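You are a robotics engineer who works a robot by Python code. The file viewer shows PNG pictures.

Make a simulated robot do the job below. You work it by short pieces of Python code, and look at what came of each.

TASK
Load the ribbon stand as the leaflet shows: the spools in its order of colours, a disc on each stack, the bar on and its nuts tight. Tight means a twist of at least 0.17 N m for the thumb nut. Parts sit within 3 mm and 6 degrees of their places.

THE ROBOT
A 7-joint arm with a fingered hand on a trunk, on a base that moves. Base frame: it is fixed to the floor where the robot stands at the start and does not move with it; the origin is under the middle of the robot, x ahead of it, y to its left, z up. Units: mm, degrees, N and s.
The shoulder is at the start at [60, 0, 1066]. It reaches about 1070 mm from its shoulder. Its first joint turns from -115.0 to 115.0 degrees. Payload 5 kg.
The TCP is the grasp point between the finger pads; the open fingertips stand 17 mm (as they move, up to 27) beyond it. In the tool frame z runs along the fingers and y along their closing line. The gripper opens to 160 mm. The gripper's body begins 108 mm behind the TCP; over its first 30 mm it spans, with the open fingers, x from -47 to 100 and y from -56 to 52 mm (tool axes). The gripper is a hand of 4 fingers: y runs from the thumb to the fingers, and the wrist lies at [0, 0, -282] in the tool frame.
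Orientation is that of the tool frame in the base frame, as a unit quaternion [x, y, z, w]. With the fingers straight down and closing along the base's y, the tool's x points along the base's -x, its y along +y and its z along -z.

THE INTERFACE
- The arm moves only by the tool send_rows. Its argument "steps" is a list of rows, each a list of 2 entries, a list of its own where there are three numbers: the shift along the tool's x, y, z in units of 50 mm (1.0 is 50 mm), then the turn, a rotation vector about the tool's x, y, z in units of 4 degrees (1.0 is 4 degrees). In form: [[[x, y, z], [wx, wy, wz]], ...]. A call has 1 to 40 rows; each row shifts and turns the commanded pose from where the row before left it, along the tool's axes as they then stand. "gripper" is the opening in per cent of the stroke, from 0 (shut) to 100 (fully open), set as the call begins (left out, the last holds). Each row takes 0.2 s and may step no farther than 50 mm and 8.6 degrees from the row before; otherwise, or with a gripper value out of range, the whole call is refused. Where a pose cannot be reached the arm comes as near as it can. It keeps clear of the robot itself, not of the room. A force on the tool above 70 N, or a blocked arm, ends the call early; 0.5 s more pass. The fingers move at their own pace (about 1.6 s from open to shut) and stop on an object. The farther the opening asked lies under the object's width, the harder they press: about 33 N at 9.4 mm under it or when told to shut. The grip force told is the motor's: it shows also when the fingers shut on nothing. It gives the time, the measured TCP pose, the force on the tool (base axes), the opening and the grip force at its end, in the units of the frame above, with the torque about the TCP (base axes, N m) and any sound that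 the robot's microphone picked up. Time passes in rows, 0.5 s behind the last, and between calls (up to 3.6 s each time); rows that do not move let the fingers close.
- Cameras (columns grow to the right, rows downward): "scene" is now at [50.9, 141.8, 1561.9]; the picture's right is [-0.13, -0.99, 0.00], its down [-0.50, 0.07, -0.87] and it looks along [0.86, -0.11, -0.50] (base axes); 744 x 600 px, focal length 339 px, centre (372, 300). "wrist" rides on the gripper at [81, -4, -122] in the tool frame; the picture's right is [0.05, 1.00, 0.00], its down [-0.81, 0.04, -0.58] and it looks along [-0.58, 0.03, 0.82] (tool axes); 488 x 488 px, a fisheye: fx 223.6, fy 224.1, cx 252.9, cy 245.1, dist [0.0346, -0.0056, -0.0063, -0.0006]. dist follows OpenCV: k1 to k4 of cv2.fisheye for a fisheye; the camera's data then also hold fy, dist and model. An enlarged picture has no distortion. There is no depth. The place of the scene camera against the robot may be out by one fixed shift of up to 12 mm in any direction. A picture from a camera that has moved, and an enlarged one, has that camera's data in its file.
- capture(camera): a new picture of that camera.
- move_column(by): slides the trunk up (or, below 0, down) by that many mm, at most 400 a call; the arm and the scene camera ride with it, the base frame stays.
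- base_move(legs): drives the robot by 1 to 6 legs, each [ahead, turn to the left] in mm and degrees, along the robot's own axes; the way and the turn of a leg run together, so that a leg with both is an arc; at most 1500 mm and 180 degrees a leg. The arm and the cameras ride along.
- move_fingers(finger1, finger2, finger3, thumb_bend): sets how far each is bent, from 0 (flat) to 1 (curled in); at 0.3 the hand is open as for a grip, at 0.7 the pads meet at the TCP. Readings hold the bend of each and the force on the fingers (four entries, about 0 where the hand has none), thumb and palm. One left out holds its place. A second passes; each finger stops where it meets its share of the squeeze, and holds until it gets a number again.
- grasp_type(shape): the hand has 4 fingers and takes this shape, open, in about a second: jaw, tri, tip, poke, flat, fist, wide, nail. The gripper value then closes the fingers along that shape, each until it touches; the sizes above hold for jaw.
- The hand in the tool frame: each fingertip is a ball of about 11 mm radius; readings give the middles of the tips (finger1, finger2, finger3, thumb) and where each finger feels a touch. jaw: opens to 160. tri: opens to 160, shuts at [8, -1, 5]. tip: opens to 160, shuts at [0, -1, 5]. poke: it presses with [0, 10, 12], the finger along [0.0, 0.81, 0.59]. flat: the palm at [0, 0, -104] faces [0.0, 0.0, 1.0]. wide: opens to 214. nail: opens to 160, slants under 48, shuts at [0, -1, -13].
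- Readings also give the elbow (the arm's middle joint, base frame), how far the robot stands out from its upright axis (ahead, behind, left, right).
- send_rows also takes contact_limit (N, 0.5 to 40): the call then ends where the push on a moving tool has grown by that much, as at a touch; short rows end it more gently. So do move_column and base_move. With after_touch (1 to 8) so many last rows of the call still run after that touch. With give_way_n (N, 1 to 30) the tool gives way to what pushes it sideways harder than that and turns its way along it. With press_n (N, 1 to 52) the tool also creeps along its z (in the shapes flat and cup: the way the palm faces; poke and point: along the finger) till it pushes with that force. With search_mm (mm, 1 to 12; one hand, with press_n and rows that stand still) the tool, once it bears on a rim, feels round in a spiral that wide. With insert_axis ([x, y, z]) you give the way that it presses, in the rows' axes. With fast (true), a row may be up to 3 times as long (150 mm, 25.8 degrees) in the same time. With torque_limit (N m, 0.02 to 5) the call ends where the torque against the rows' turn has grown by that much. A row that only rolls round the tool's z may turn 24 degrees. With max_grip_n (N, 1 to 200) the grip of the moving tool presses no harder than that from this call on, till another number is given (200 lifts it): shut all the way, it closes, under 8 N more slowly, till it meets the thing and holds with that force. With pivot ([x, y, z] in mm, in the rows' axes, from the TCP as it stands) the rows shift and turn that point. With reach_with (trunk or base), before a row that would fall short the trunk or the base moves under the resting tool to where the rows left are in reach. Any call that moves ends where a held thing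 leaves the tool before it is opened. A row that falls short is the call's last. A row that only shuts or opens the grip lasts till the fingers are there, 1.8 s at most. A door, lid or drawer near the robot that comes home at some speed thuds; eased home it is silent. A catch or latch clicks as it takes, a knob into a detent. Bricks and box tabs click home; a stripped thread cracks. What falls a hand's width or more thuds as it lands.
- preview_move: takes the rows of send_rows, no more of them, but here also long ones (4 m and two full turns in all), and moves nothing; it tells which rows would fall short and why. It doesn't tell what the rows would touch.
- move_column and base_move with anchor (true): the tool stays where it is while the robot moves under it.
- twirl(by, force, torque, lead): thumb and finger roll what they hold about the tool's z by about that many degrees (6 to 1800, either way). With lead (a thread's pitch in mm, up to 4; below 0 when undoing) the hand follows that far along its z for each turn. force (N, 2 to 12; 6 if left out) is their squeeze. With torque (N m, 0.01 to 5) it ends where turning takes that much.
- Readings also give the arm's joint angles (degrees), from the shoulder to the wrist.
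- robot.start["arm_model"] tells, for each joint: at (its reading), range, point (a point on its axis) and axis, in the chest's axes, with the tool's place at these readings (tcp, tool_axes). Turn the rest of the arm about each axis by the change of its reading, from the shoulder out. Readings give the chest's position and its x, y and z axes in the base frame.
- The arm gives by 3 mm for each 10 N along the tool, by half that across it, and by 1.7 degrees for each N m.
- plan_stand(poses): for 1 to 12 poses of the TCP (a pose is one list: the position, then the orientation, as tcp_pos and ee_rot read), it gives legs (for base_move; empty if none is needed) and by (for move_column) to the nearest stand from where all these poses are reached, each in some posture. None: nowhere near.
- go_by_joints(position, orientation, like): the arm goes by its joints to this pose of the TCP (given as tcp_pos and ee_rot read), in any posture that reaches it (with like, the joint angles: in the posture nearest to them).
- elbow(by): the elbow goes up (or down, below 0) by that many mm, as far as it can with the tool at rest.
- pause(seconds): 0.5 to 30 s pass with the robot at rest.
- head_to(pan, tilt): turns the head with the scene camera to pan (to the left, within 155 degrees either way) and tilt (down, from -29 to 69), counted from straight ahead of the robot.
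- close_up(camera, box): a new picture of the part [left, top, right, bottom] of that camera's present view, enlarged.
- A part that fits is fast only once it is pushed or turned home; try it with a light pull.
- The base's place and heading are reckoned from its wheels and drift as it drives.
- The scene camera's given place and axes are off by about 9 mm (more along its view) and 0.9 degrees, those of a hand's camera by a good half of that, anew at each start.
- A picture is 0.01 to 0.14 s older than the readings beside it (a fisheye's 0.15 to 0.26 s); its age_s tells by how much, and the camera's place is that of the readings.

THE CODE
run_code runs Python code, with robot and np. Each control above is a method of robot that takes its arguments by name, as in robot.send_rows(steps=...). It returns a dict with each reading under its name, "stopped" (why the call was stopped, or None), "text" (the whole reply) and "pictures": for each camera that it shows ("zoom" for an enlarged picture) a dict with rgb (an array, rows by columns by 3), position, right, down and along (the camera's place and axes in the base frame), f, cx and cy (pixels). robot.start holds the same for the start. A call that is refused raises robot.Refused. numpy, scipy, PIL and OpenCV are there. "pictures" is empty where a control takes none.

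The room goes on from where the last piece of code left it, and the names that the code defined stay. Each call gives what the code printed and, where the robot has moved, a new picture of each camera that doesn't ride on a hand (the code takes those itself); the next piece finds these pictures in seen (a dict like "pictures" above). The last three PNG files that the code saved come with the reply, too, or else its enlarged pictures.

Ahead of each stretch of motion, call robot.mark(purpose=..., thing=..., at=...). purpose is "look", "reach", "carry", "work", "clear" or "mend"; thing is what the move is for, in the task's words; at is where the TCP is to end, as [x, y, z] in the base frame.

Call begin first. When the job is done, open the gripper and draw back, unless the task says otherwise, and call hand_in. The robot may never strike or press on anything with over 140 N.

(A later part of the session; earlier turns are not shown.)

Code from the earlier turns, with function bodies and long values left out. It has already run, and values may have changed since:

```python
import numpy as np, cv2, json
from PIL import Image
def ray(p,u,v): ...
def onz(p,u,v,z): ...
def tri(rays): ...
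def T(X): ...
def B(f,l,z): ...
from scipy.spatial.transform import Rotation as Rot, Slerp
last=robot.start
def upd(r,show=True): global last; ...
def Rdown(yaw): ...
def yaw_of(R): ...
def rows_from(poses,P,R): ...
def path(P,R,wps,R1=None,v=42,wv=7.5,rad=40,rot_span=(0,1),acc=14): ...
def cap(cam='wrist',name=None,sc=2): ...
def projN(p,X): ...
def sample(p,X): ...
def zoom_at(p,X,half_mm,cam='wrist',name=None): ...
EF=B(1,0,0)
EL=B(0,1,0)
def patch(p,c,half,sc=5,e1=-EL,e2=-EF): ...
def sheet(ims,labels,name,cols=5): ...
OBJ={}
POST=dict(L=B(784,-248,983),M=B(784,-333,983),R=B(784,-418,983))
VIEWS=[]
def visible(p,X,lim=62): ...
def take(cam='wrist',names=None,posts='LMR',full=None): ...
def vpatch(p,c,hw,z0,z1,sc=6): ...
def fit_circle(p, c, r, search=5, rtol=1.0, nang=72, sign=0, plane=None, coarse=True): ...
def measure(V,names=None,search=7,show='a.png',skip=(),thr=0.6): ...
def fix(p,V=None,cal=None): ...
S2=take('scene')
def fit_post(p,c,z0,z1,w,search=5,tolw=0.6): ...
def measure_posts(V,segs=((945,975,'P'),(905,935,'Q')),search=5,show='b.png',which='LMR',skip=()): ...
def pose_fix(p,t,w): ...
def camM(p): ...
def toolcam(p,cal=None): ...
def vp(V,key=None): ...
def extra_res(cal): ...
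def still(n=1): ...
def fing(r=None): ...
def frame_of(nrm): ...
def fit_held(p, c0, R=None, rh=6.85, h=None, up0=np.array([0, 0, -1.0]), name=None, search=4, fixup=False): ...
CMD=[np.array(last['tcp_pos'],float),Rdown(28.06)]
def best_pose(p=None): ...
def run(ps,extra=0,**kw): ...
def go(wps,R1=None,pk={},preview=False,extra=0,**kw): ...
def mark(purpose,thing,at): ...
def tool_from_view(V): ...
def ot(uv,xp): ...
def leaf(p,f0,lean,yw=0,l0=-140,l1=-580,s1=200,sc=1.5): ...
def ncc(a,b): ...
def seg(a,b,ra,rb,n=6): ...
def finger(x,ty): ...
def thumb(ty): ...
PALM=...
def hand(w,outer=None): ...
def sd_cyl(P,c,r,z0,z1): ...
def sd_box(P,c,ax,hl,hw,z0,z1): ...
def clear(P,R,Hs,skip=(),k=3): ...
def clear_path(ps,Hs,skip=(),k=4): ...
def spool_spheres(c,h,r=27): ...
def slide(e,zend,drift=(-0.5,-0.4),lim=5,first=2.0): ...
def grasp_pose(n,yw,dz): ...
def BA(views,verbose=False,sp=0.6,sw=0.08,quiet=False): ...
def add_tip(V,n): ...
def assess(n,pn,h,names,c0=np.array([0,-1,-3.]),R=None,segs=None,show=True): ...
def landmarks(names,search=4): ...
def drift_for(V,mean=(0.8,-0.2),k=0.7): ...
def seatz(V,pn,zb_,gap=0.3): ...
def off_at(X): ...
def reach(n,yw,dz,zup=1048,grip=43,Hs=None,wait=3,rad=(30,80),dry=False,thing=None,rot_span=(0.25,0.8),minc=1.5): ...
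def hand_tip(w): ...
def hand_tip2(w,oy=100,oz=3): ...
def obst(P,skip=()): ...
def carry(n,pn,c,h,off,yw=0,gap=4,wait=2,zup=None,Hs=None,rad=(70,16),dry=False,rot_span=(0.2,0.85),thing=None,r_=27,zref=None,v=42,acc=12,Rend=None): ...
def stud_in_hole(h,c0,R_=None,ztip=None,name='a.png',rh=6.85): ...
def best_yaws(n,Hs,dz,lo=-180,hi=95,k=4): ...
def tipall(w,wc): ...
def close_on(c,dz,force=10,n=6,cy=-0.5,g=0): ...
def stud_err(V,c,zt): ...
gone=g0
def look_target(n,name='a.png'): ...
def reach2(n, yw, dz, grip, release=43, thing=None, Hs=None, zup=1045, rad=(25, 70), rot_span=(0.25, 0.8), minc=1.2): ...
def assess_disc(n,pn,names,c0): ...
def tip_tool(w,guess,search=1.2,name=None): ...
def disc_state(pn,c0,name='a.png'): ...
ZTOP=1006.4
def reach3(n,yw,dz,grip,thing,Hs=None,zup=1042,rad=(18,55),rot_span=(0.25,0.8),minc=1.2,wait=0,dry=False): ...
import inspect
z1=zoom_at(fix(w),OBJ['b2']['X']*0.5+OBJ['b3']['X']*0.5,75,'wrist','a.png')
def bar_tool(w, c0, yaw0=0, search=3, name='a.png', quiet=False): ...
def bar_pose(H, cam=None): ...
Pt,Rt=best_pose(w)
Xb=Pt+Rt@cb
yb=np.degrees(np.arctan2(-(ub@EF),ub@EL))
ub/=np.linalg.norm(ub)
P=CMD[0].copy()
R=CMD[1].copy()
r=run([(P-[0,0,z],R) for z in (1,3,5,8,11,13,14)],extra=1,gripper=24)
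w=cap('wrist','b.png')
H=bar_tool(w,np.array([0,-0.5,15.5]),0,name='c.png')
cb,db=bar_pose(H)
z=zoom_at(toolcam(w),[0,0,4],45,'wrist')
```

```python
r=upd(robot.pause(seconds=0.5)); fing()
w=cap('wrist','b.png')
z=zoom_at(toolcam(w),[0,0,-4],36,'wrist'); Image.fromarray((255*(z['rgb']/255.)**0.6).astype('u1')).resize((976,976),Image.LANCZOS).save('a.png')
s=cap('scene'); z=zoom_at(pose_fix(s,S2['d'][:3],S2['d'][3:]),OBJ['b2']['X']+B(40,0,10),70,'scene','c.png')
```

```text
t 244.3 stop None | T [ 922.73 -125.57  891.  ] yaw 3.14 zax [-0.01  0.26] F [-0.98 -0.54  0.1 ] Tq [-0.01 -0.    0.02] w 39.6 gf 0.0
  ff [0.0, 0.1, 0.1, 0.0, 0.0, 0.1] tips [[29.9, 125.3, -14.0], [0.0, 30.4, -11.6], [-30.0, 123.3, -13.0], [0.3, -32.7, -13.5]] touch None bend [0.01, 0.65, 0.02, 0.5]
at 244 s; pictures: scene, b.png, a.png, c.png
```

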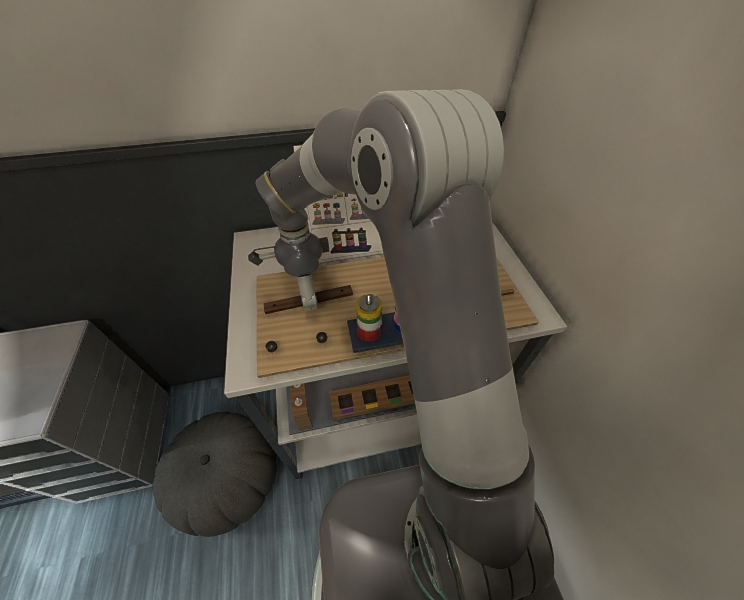

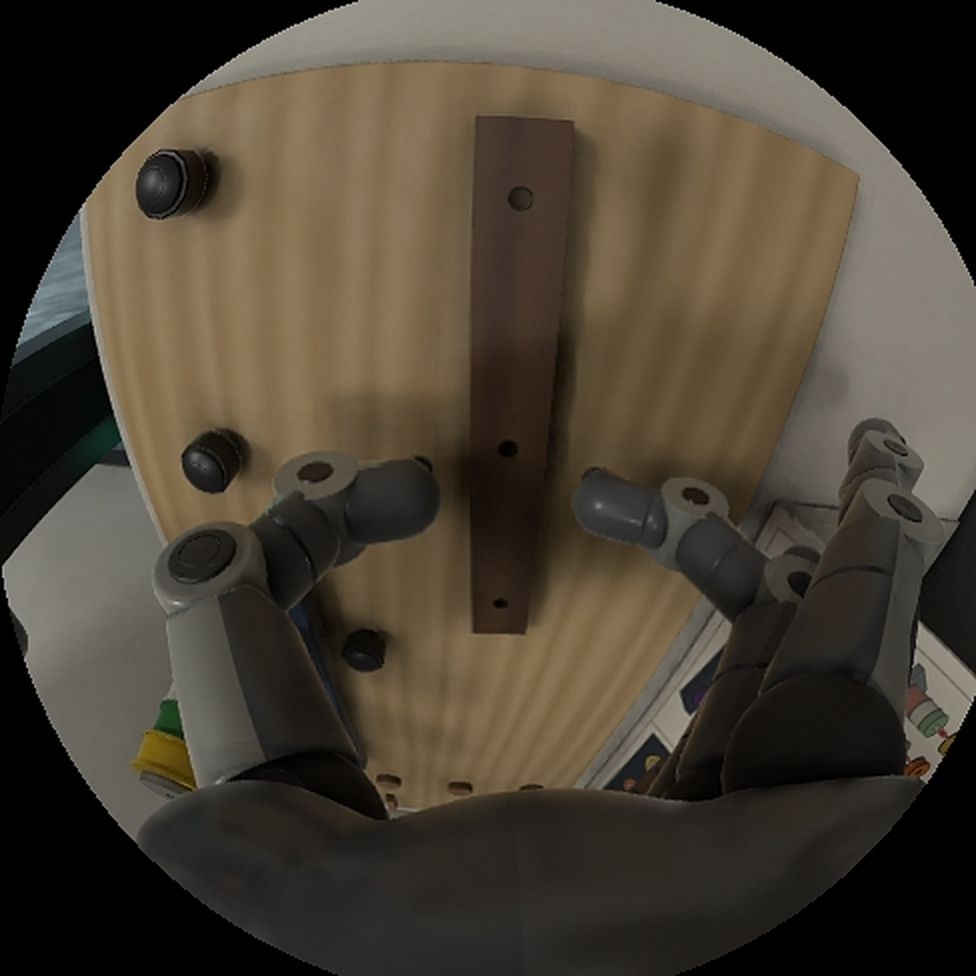

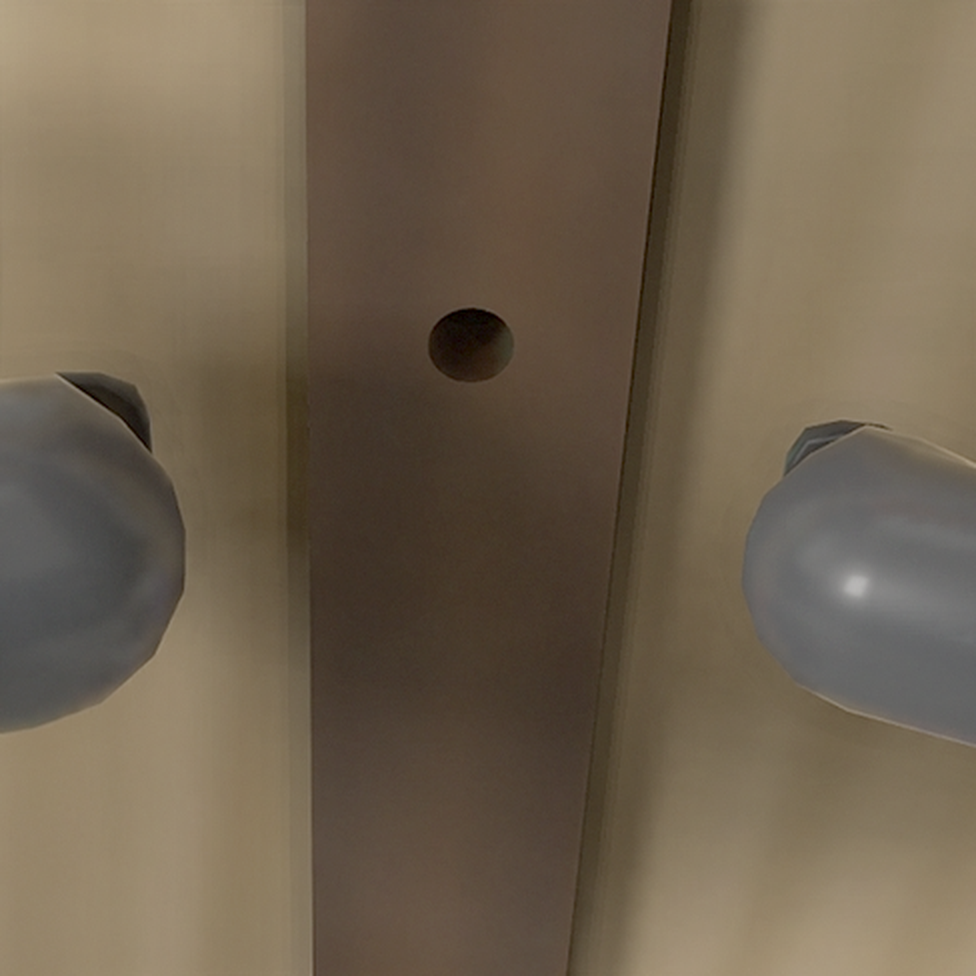

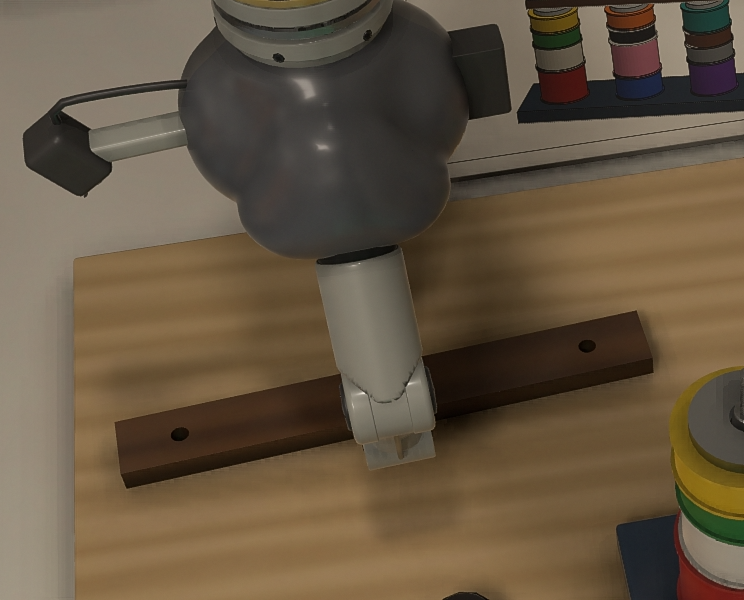

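```python
g=B(1050,-146,855)
z=fix(zoom_at(fix(w),g,60,'wrist')); 
im=(255*(z['rgb']/255.)**0.7).astype('u1').copy()
for X,col in ((B(1053,-146,860),(255,0,0)),(B(1053,-246,860),(255,0,0)),(B(1088,-146,910),(0,255,0)),(B(1030,-146,863.6),(0,0,255))):
    u,v=projN(z,X); cv2.circle(im,(int(u),int(v)),3,col,-1)
Image.fromarray(im).resize((976,976),Image.LANCZOS).save('a.png')
z1f=fix(z1); im=(255*(z1['rgb']/255.)**0.7).astype('u1').copy()
for X,col in ((B(1053,-146,860),(255,0,0)),(B(1053,-246,860),(255,0,0)),(B(1088,-146,910),(0,255,0)),(B(1030,-146,863.6),(0,0,255))):
    u,v=projN(z1f,X); cv2.circle(im,(int(u),int(v)),3,col,-1)
Image.fromarray(im).resize((976,976),Image.LANCZOS).save('b.png')
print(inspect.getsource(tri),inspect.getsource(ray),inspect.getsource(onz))
```

```text
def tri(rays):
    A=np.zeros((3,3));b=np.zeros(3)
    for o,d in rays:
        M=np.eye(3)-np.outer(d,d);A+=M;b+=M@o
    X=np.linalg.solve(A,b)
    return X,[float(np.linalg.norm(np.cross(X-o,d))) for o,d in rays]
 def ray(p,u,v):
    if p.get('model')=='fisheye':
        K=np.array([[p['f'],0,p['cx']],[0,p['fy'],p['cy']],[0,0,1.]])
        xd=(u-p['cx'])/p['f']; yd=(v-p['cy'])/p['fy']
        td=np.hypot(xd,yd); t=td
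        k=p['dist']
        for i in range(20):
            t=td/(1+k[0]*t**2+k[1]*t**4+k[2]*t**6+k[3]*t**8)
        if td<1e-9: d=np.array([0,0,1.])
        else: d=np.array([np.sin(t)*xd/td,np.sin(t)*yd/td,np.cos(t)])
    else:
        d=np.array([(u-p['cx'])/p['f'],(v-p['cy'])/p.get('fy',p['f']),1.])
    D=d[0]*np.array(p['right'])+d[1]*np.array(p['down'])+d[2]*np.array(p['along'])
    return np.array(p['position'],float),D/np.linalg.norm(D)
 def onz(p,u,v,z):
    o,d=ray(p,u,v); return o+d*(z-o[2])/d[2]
at 244 s; pictures: a.png, b.png
```

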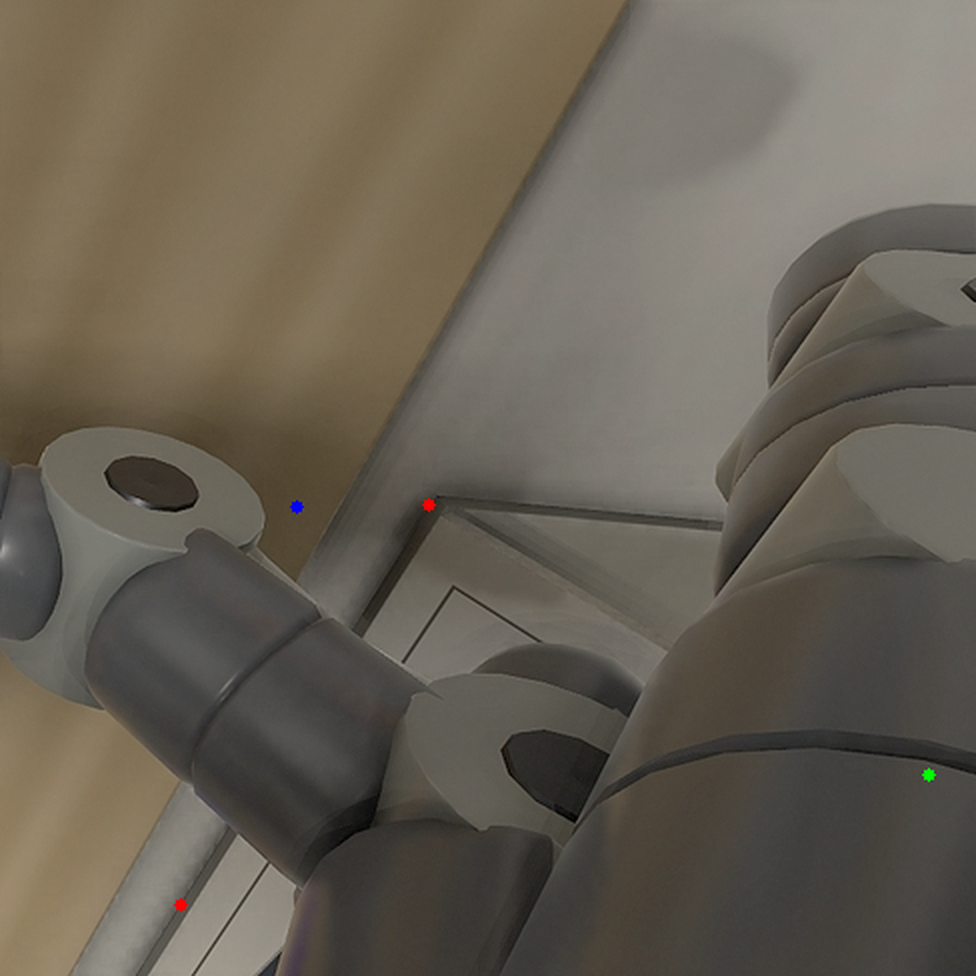

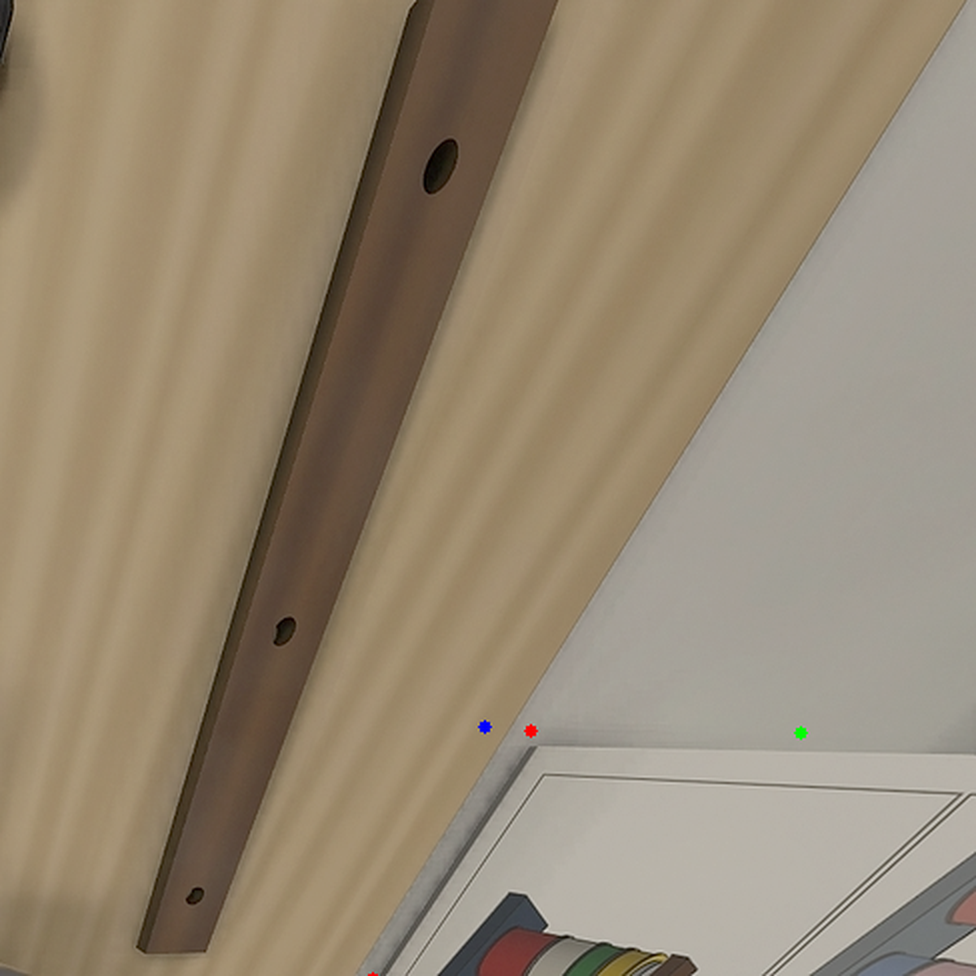

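```python
for a,b in (((454,587),(544,774)),((437,515),(536,747)),((436,497),(530,747))):
    X,e=tri([ray(z,a[0]/2,a[1]/2),ray(z1f,b[0]/2,b[1]/2)]); print(T(X),np.round(e,2))
# frame line up the slope: intersect with plane l=const
X0,_=tri([ray(z,227,293.5),ray(z1f,272,387)])
o,d=ray(z1f,960/2,794/2); X1=o+d*((X0-o)@EL)/(d@EL); print(T(X1))
o,d=ray(z,540/2,638/2); X1=o+d*((X0-o)@EL)/(d@EL); print(T(X1))
Pt,Rt=best_pose(w)
for t in last['fingertips']: print(T(Pt+Rt@np.array(t)-[0,0,26.5]))
```

```text
[1062.81 -159.13  864.24] [1.42 1.42]
[1059.34 -150.35  857.66] [1.49 1.49]
[1061.93 -150.17  852.86] [1.53 1.53]
[1152.27 -159.13  914.8 ]
[1069.18 -159.13  873.85]
[1046.37  -88.74  877.98]
[ 953.24 -123.76  875.57]
[1047.64 -148.66  876.78]
[ 890.22 -126.9   877.54]
at 244 s; pictures: none, as the robot has not moved
```

```python
R=CMD[1]@Rot.from_rotvec([0,0,np.radians(-0.7)]).as_matrix(); P=CMD[0]+CMD[1]@np.array([0.45,0.2,0])
mark('reach','bar',P-[0,0,26.5])
r=run([(P-[0,0,z],R) for z in (5,10,15,20,23,25,26.5,28)],contact_limit=2.5); fing()
w=cap('wrist','b.png'); H=bar_tool(w,np.array([0,-1,-9.0]),0,name='c.png'); cb,db=bar_pose(H)
z=zoom_at(toolcam(w),[0,0,-8],36,'wrist'); Image.fromarray((255*(z['rgb']/255.)**0.6).astype('u1')).resize((976,976),Image.LANCZOS).save('a.png')
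```

```text
t 246.3 stop None | T [ 923.01 -125.16  862.  ] yaw 3.90 zax [-0.06  0.1 ] F [-0.27  0.31 -0.2 ] Tq [-0.03 -0.01  0.  ] w 39.2 gf 0.0
   n 8 off [-0.54 -0.27 -1.  ] [ 0.1   0.06 -0.06] []
  ff [0.0, 0.1, 0.1, 0.0, 0.0, 0.0] tips [[29.9, 125.3, -14.0], [0.0, 30.4, -11.6], [-29.9, 125.1, -14.3], [0.3, -32.7, -13.5]] touch None bend [0.01, 0.65, 0.01, 0.5] 
1 [85.48 -0.84 -9.  ] 3.69 1.0
0 [-0.11 -1.06 -9.  ] 3.68 1.0
-1 [-85.52  -1.32  -9.  ] 3.67 1.0
bar mid [ 0.51 -1.12 -9.87] yaw 0.16 pitch -0.08 res 0.01
at 246 s; pictures: scene, b.png, c.png, a.png
```

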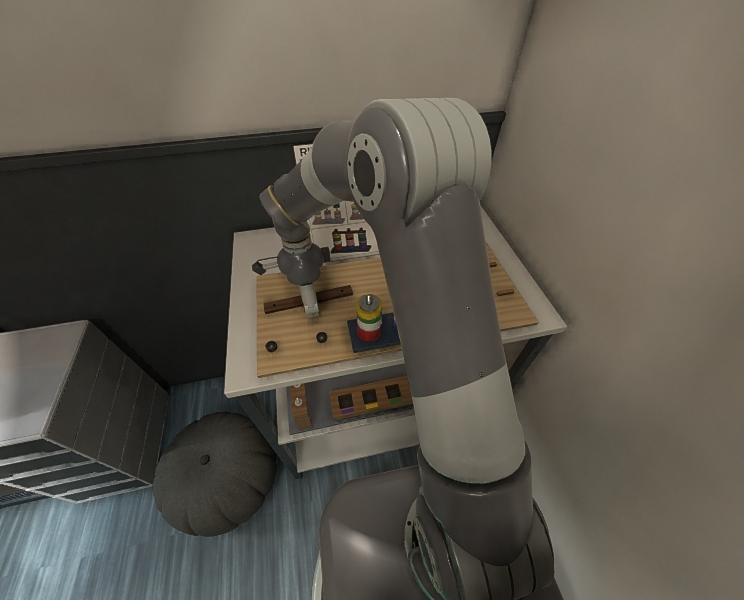

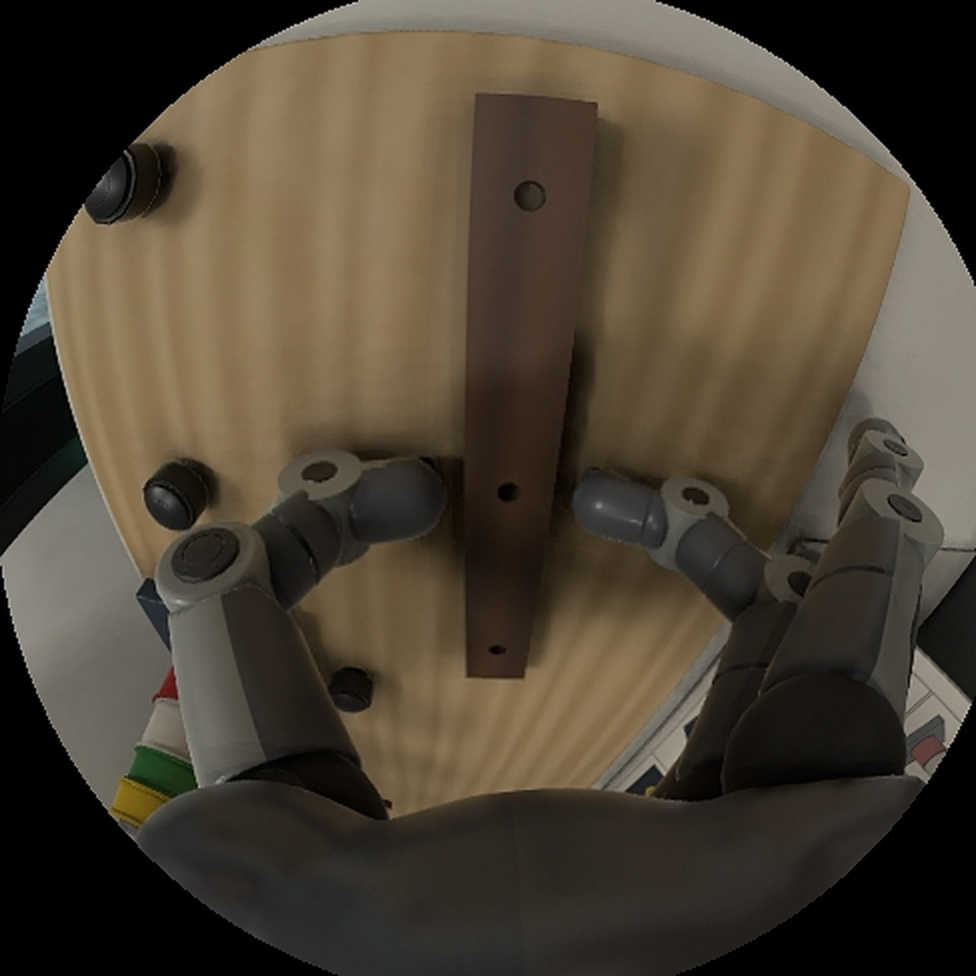

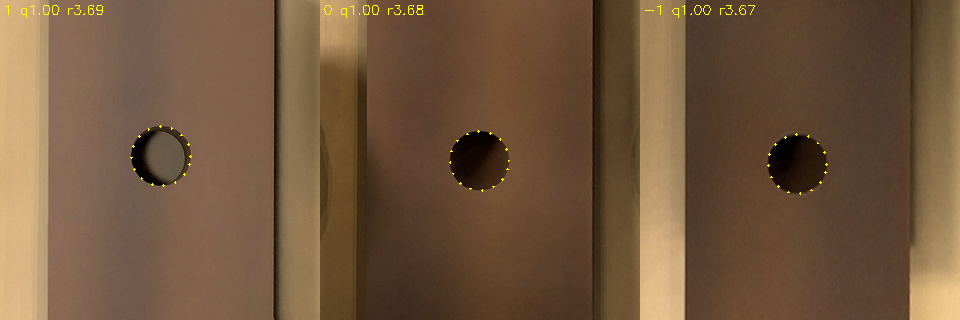

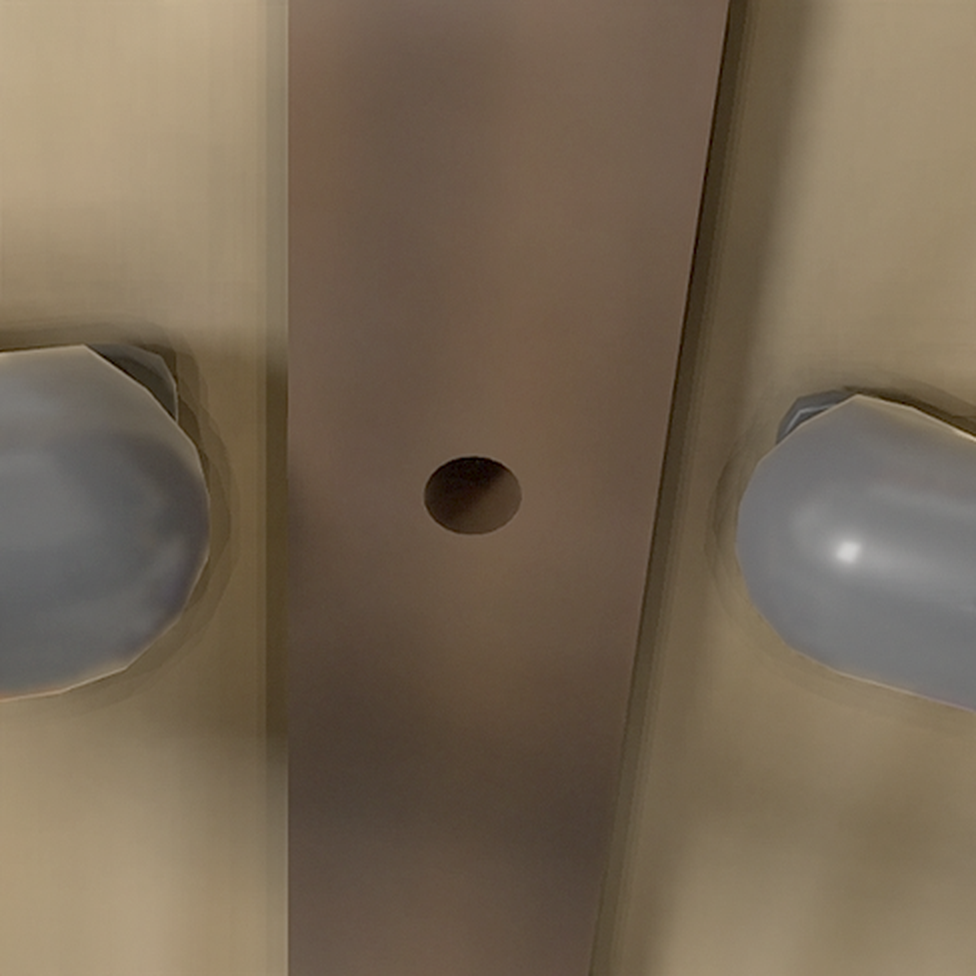

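```python
r=upd(robot.send_rows(steps=still(3),press_n=3)); fing(); print(r['text'][:200])
r=upd(robot.send_rows(steps=still(5),press_n=3,gripper=0,max_grip_n=5)); fing(); print(r['text'][:200])
w=cap('wrist','b.png'); H=bar_tool(w,np.array([0.5,-1,-11.0]),0,name='c.png'); cb,db=bar_pose(H)
z=zoom_at(toolcam(w),[0,0,-8],36,'wrist'); Image.fromarray((255*(z['rgb']/255.)**0.6).astype('u1')).resize((976,976),Image.LANCZOS).save('a.png')
```

```text
t 247.3 stop None | T [ 922.75 -125.71  860.2 ] yaw 3.90 zax [-0.06  0.1 ] F [-0.2  -0.47  4.1 ] Tq [ 0.02 -0.03  0.02] w 39.1 gf 0.1
  ff [0.0, 2.8, 0.0, 0.0, 1.5, 0.0] tips [[29.9, 125.3, -14.0], [0.0, 30.4, -11.6], [-29.9, 125.1, -14.3], [0.3, -31.8, -14.0]] touch [None, [-0.7, 23.2, -2.1], None, [-0.3, -31.7, -2.3]] bend [0.01, 0.65, 0.01, 0.5] 
clock: 247.3
tcp_pos: [832.4, 417.6, 860.2]
ee_rot: [0.436, 0.9, 0.0, -0.001]
wrist_force: [0.1, -0.5, 4.1]
mean force: [0.0, -0.07, 2.21]
wrist_torque: [0.03, -0.01, 0.02]
gripper_width: 39.1
gripper
t 248.8 stop None | T [ 923.78 -125.45  861.4 ] yaw 3.90 zax [0.3  0.17] F [2.36 0.44 3.2 ] Tq [ 0.07 -0.43 -0.02] w 23.4 gf 5.2
  ff [2.5, 3.1, 2.1, 0.0, 3.1, 0.0] tips [[29.9, 118.2, -9.5], [-0.4, 20.7, -12.4], [-29.6, 117.0, -7.9], [0.2, -27.6, -14.6]] touch [[30.3, 116.4, -0.2], [1.0, 12.2, -12.2], [-30.2, 112.6, 0.0], [-0.1, -16.4, -10.4]] bend [0.08, 0.71, 0.08, 0.53] 
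clock: 248.8
tcp_pos: [833.1, 418.4, 861.4]
ee_rot: [0.436, 0.9, 0.003, 0.0]
wrist_force: [1.7, 1.7, 3.2]
mean force: [0.21, 0.33, 2.8]
wrist_torque: [0.3, -0.31, -0.02]
gripper_width: 23.4
gripper_fo
1 [ 85.68  -2.26 -11.  ] 3.73 0.9444444444444444
0 [ -0.6   -2.47 -11.  ] 3.7 0.9305555555555556
-1 [-86.87  -2.53 -11.  ] 3.7 1.0
bar mid [  0.69  -2.49 -12.75] yaw 0.09 pitch -0.00 res 0.04
at 249 s; pictures: scene, b.png, c.png, a.png
```

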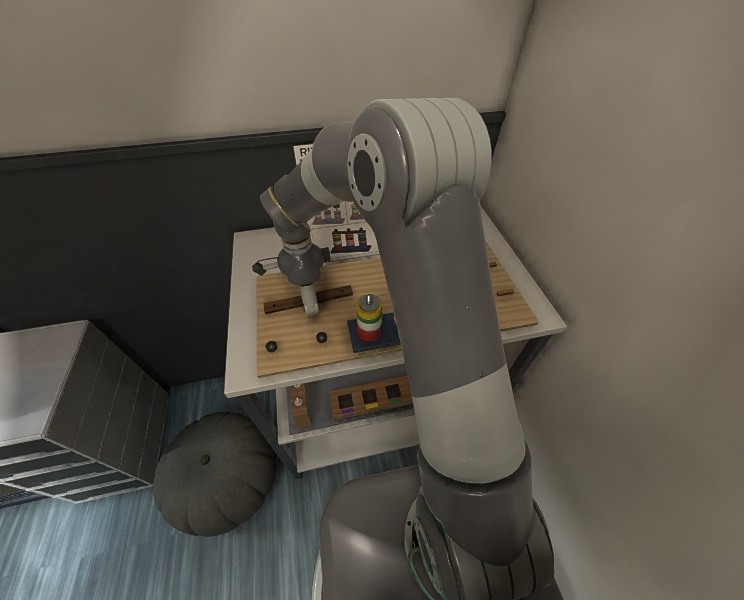

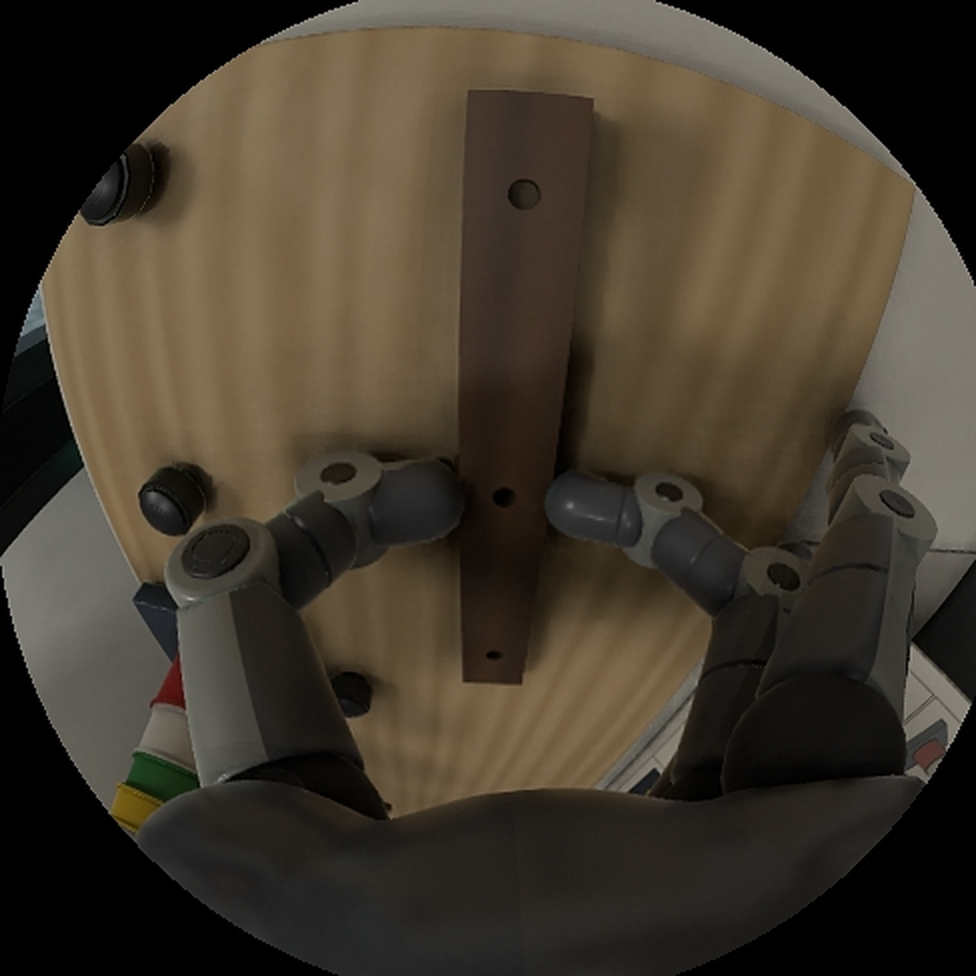

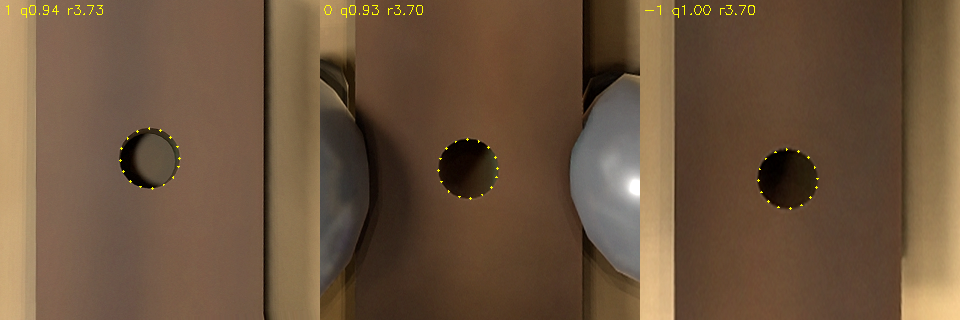

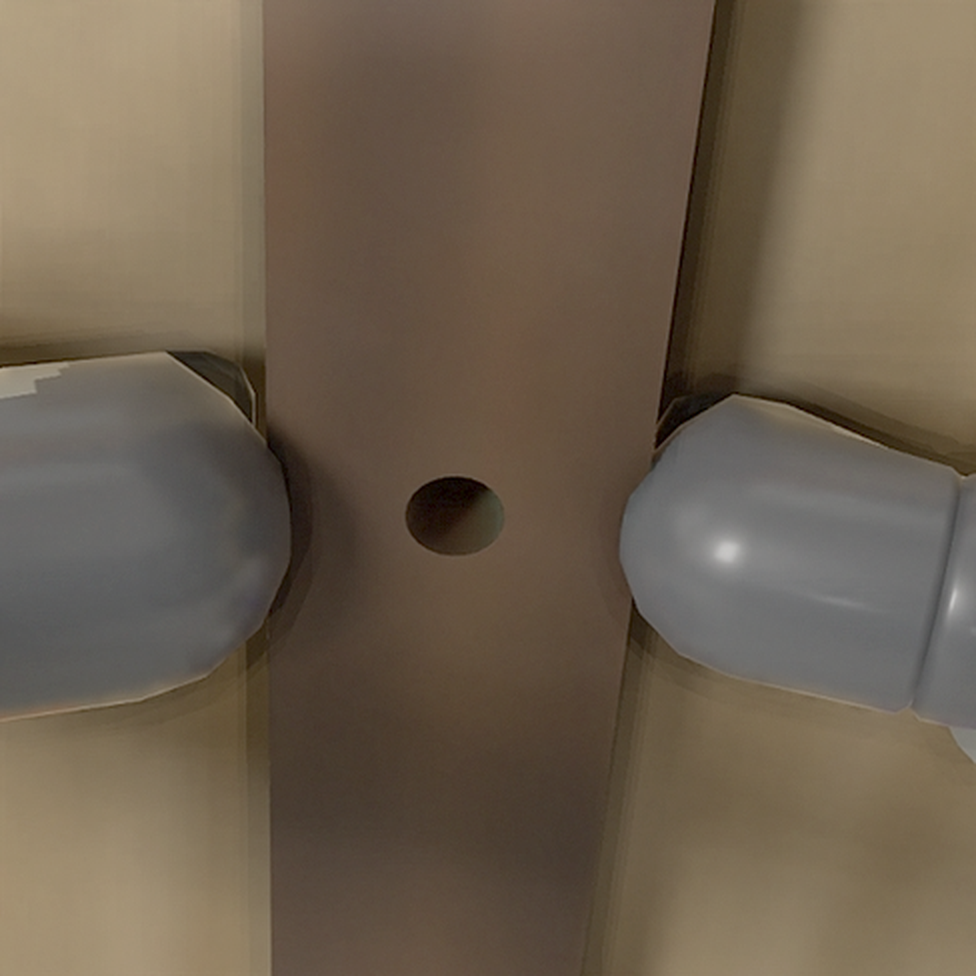

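```python
CMD[0]=np.r_[CMD[0][:2],861.0]; P=CMD[0].copy(); R=CMD[1].copy()
mark('carry','bar onto the three posts',np.r_[POST['M'][:2],982])
r=run([(P+[0,0,8],R),(P+[0,0,16],R)],extra=2); fing()
w=cap('wrist','b.png'); H=bar_tool(w,cb,0,name='c.png'); cb2,db2=bar_pose(H)
z=zoom_at(toolcam(w),[0,0,-8],36,'wrist'); Image.fromarray((255*(z['rgb']/255.)**0.6).astype('u1')).resize((976,976),Image.LANCZOS).save('a.png')
```

```text
t 250.1 stop None | T [ 923.95 -125.2   873.8 ] yaw 3.90 zax [0.1  0.06] F [ 0.03 -0.14  0.  ] Tq [ 0.04 -0.01  0.  ] w 22.4 gf 4.9
   n 4 off [ 0.41 -0.31 -3.2 ] [ 0.06 -0.1  -0.06] []
  ff [0.1, 4.0, 0.0, 0.0, 4.0, 0.0] tips [[30.1, 101.4, 2.3], [-0.4, 20.7, -12.4], [-30.4, 103.6, 0.7], [-0.4, -25.5, -14.2]] touch [None, [-0.2, 12.1, -10.6], None, [-0.5, -15.0, -11.3]] bend [0.22, 0.7, 0.19, 0.54] 
1 [ 85.65  -2.15 -12.75] 3.67 1.0
0 [  1.36  -2.25 -12.75] 3.62 0.9305555555555556
-1 [-83.19  -2.35 -12.75] 3.61 1.0
bar mid [  0.76  -2.21 -11.92] yaw 0.08 pitch 0.12 res 0.01
at 250 s; pictures: scene, b.png, c.png, a.png
```

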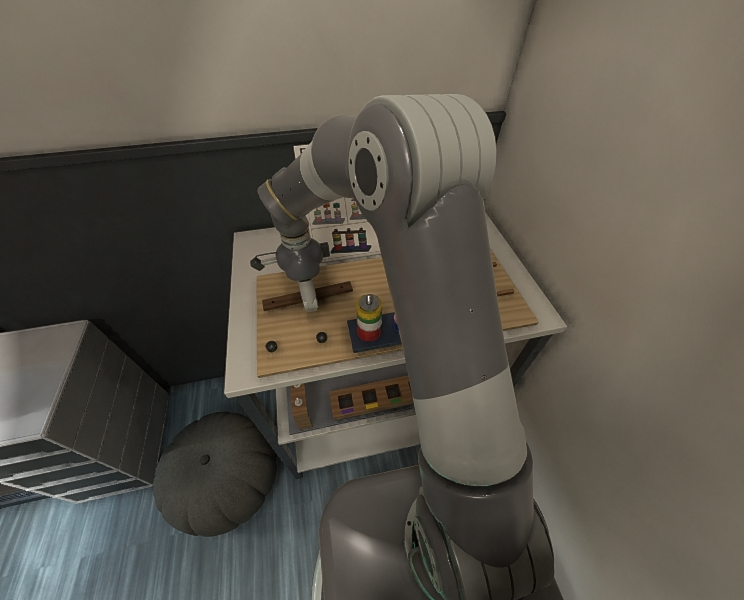

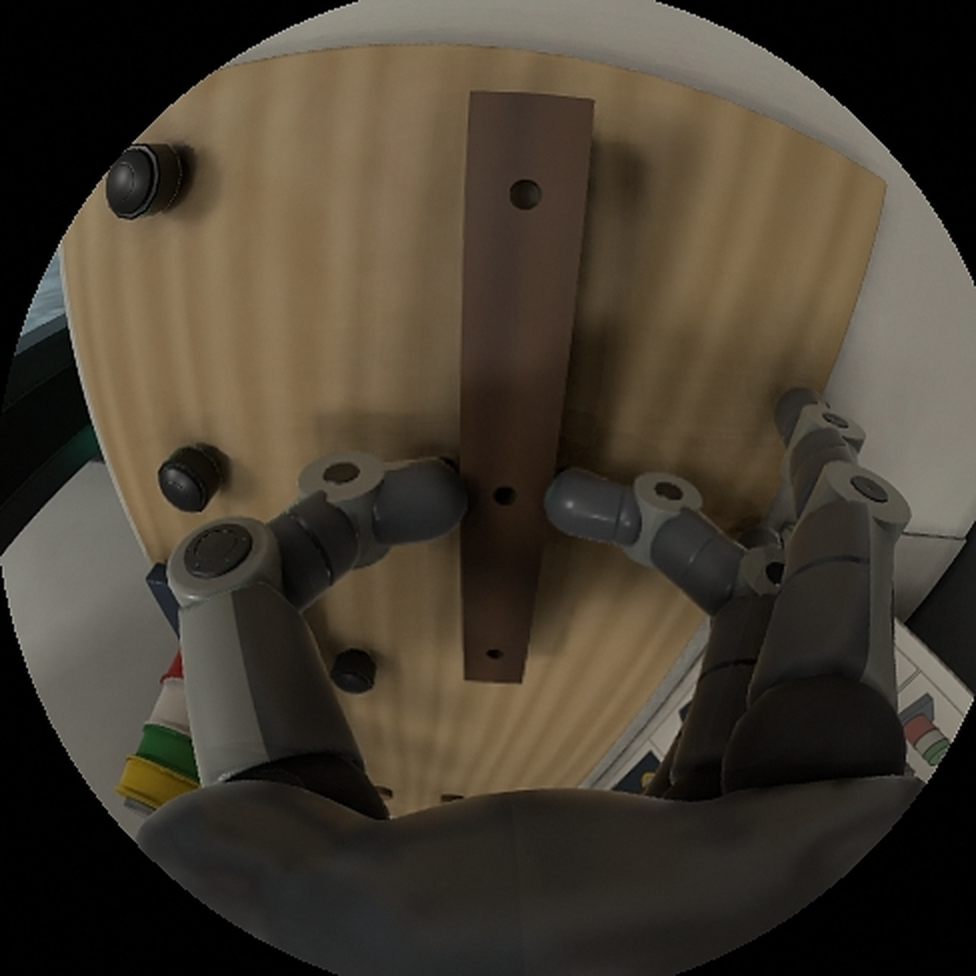

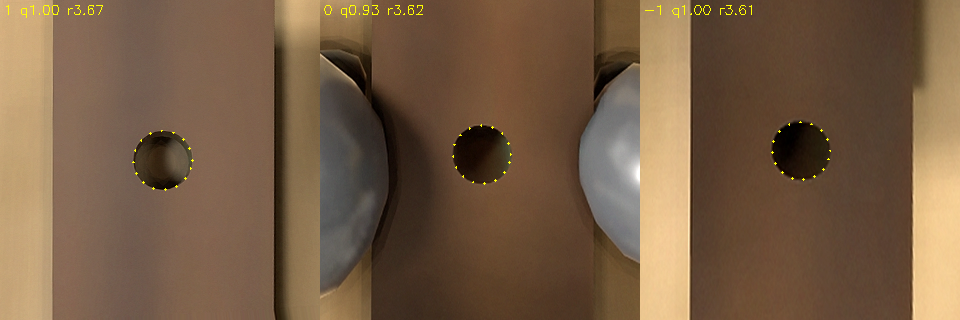

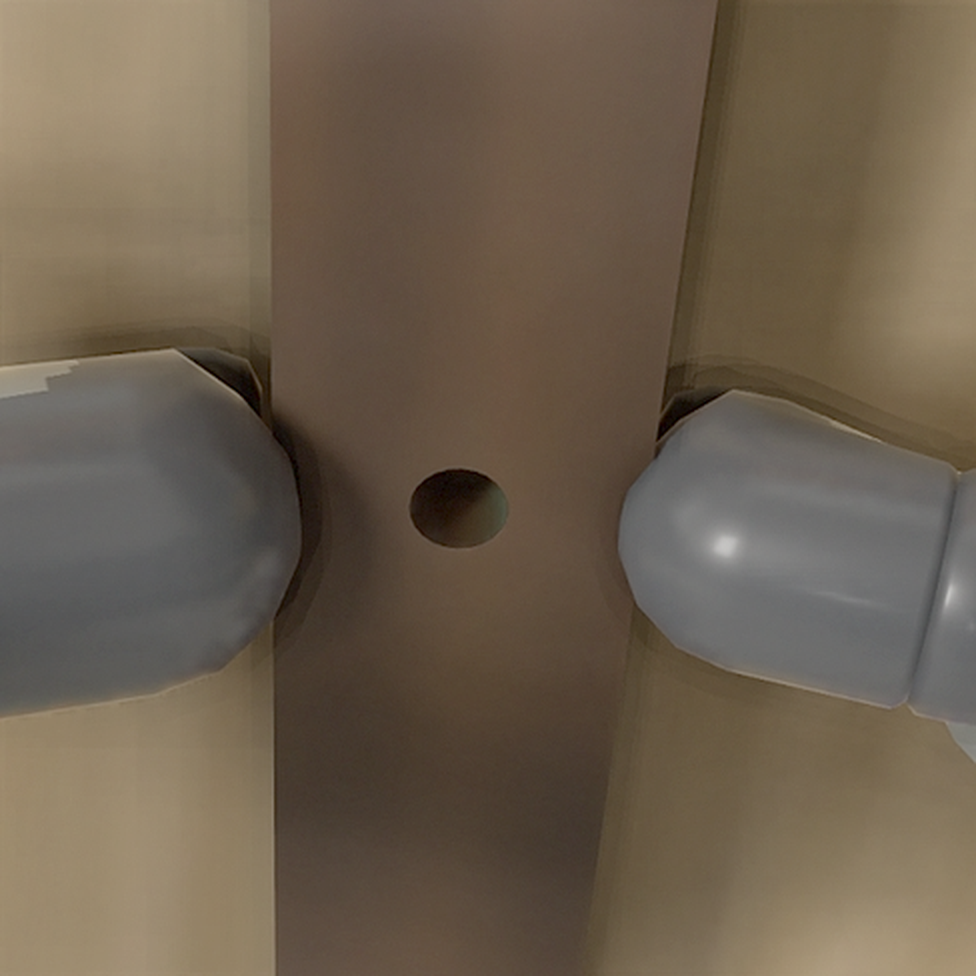

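```python
gone.add('bar'); gone.update(['b1','b2','b3'])
P=CMD[0].copy()
r=run([(P+[0,0,z],R) for z in (3,6,9,12,14,15)],extra=1); fing()
w=cap('wrist','b.png'); H=bar_tool(w,cb2,0,name='c.png'); cb3,db3=bar_pose(H)
```

```text
t 251.7 stop None | T [ 922.21 -124.73  890.  ] yaw 3.90 zax [0. 0.] F [ 0.19 -0.25 -0.9 ] Tq [-0.04 -0.01  0.  ] w 22.4 gf 5.0
   n 7 off [-1.33  0.15 -2.  ] [ 0.    0.   -0.06] []
  ff [0.1, 4.0, 0.1, 0.0, 3.8, 0.1] tips [[30.1, 101.4, 2.3], [-0.4, 20.7, -12.4], [-30.3, 99.5, 2.1], [-0.4, -25.5, -14.2]] touch [None, [0.1, 12.2, -11.3], None, [-0.2, -16.0, -11.2]] bend [0.22, 0.7, 0.23, 0.54] 
1 [ 85.51  -2.1  -11.92] 3.81 0.9027777777777778
0 [  0.77  -2.25 -11.92] 3.63 0.9722222222222222
-1 [-84.62  -2.3  -11.92] 3.66 1.0
bar mid [  0.6   -2.2  -11.69] yaw 0.08 pitch 0.29 res 0.03
at 252 s; pictures: scene, b.png, c.png
```

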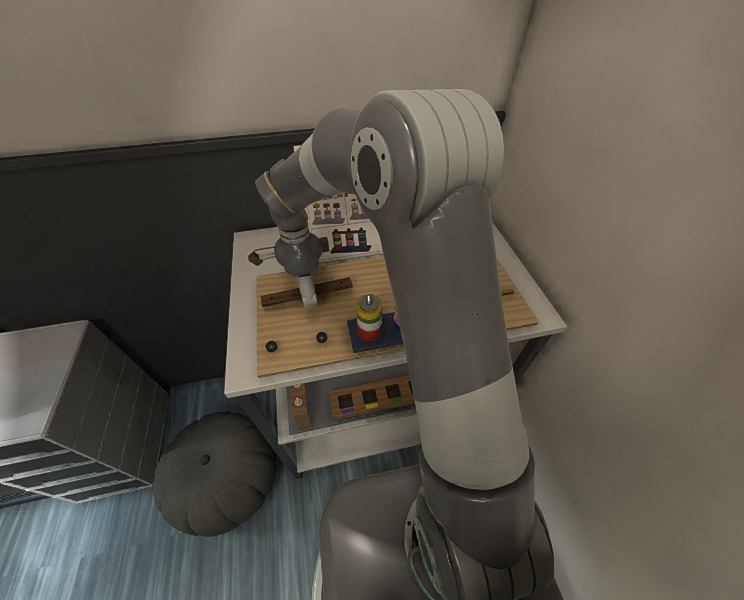

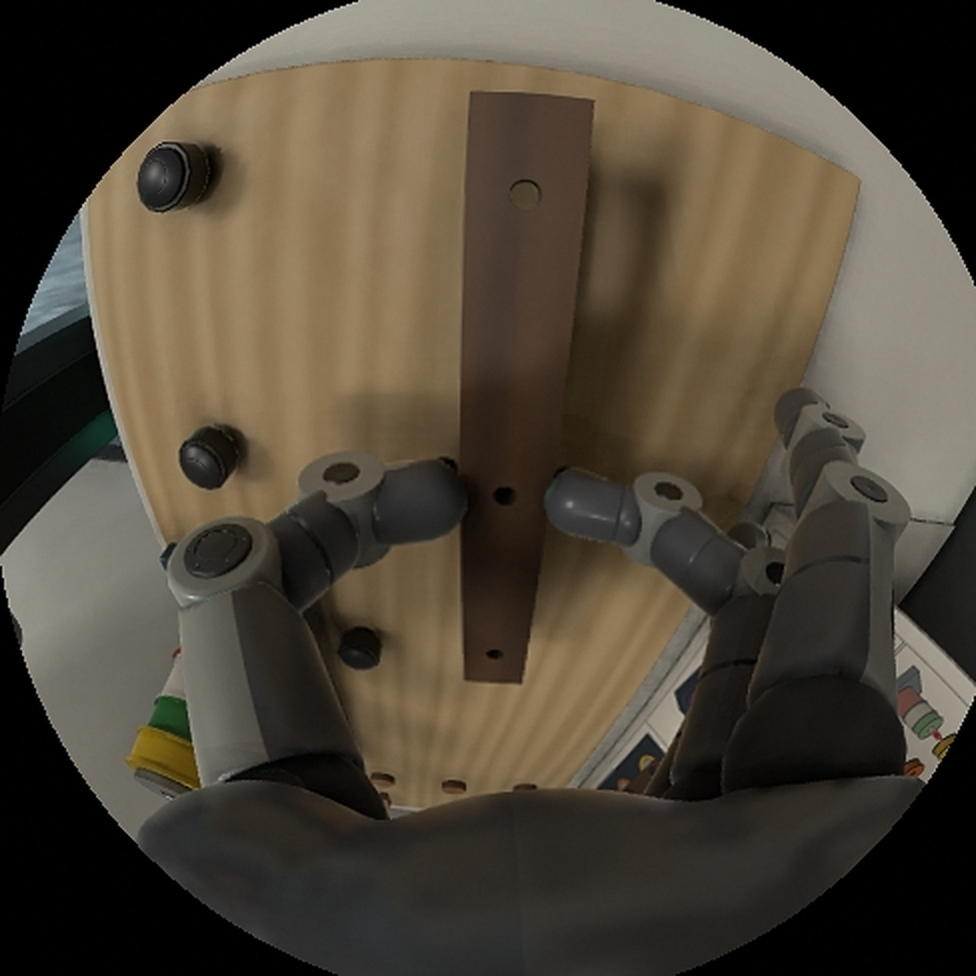

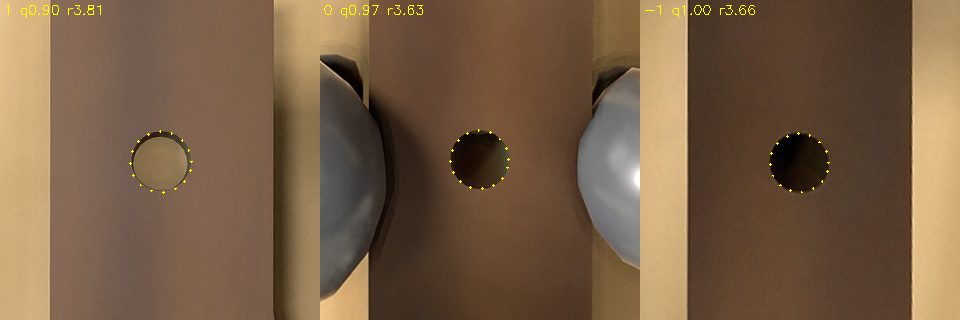

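```python
cb,db=np.array([0.75,-2.23,-11.9]),np.array([1,np.radians(0.08),0])
up=POST['L']-POST['R']; up[2]=0; up/=np.linalg.norm(up); yp=np.degrees(np.arctan2(-(up@EF),up@EL)); 
R=Rdown(yp)@Rot.from_rotvec([0,0,-db[1]]).as_matrix(); print(yp,yaw_of(R),T(R@db),T(up))
E=POST['M']-R@np.array([cb[0],cb[1],0])-B(1.0,0.3,0); E[2]=ZTOP+5+(cb[2]+10)+1.0
P=CMD[0]
ps=path(P,CMD[1],[[P[0],P[1],1040],[E[0],E[1],1040],E+[0,0,3]],R,rad=[85,22],rot_span=(0.2,0.8),acc=8,v=32)+[(E,R)]
barS=np.array([[x,cb[1]+y,cb[2]+5,7.1] for x in np.arange(-105,106,7) for y in (-9,0,9)])
Hn=np.r_[hand_tip2(23,100,2)[:15],hand_tip2(23,100,2)[30:45],PALM,seg((0,21,-12),(0,45,-24),11,13.5,4),seg((0,45,-24),(0,68,-55),13.5,15,5),seg((0,-25.5,-14),(0,-52,-24),12.5,15.5,4),seg((0,-52,-24),(0,-78,-55),15.5,18,5)]
print(clear_path(ps[:-2],np.r_[Hn,barS],('board',),6),len(ps)); print(robot.preview_move(steps=rows_from(ps,*CMD))['text'][:100])
print([tuple(T(p).round()) for p,_ in ps][::2])
```

```text
-0.1424191382694982 -0.062419138269490304 [0. 1. 0.] [0. 1. 0.]
[(14.3, 'postL'), (14.3, 'postM'), (14.3, 'postR'), (30.2, 'leaflet'), (36.7, 'stackL'), (36.7, 'stackM')] 17
every row is in reach
fingertips at the last pose, as now bent (base frame): [[907.0, 249.0, 1007.0]
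[(np.float64(924.0), np.float64(-125.0), np.float64(899.0)), (np.float64(924.0), np.float64(-125.0), np.float64(936.0)), (np.float64(920.0), np.float64(-130.0), np.float64(995.0)), (np.float64(898.0), np.float64(-165.0), np.float64(1034.0)), (np.float64(867.0), np.float64(-214.0), np.float64(1040.0)), (np.float64(835.0), np.float64(-264.0), np.float64(1040.0)), (np.float64(803.0), np.float64(-314.0), np.float64(1040.0)), (np.float64(789.0), np.float64(-336.0), np.float64(1021.0)), (np.float64(789.0), np.float64(-336.0), np.float64(1010.0))]
at 252 s; pictures: scene
```

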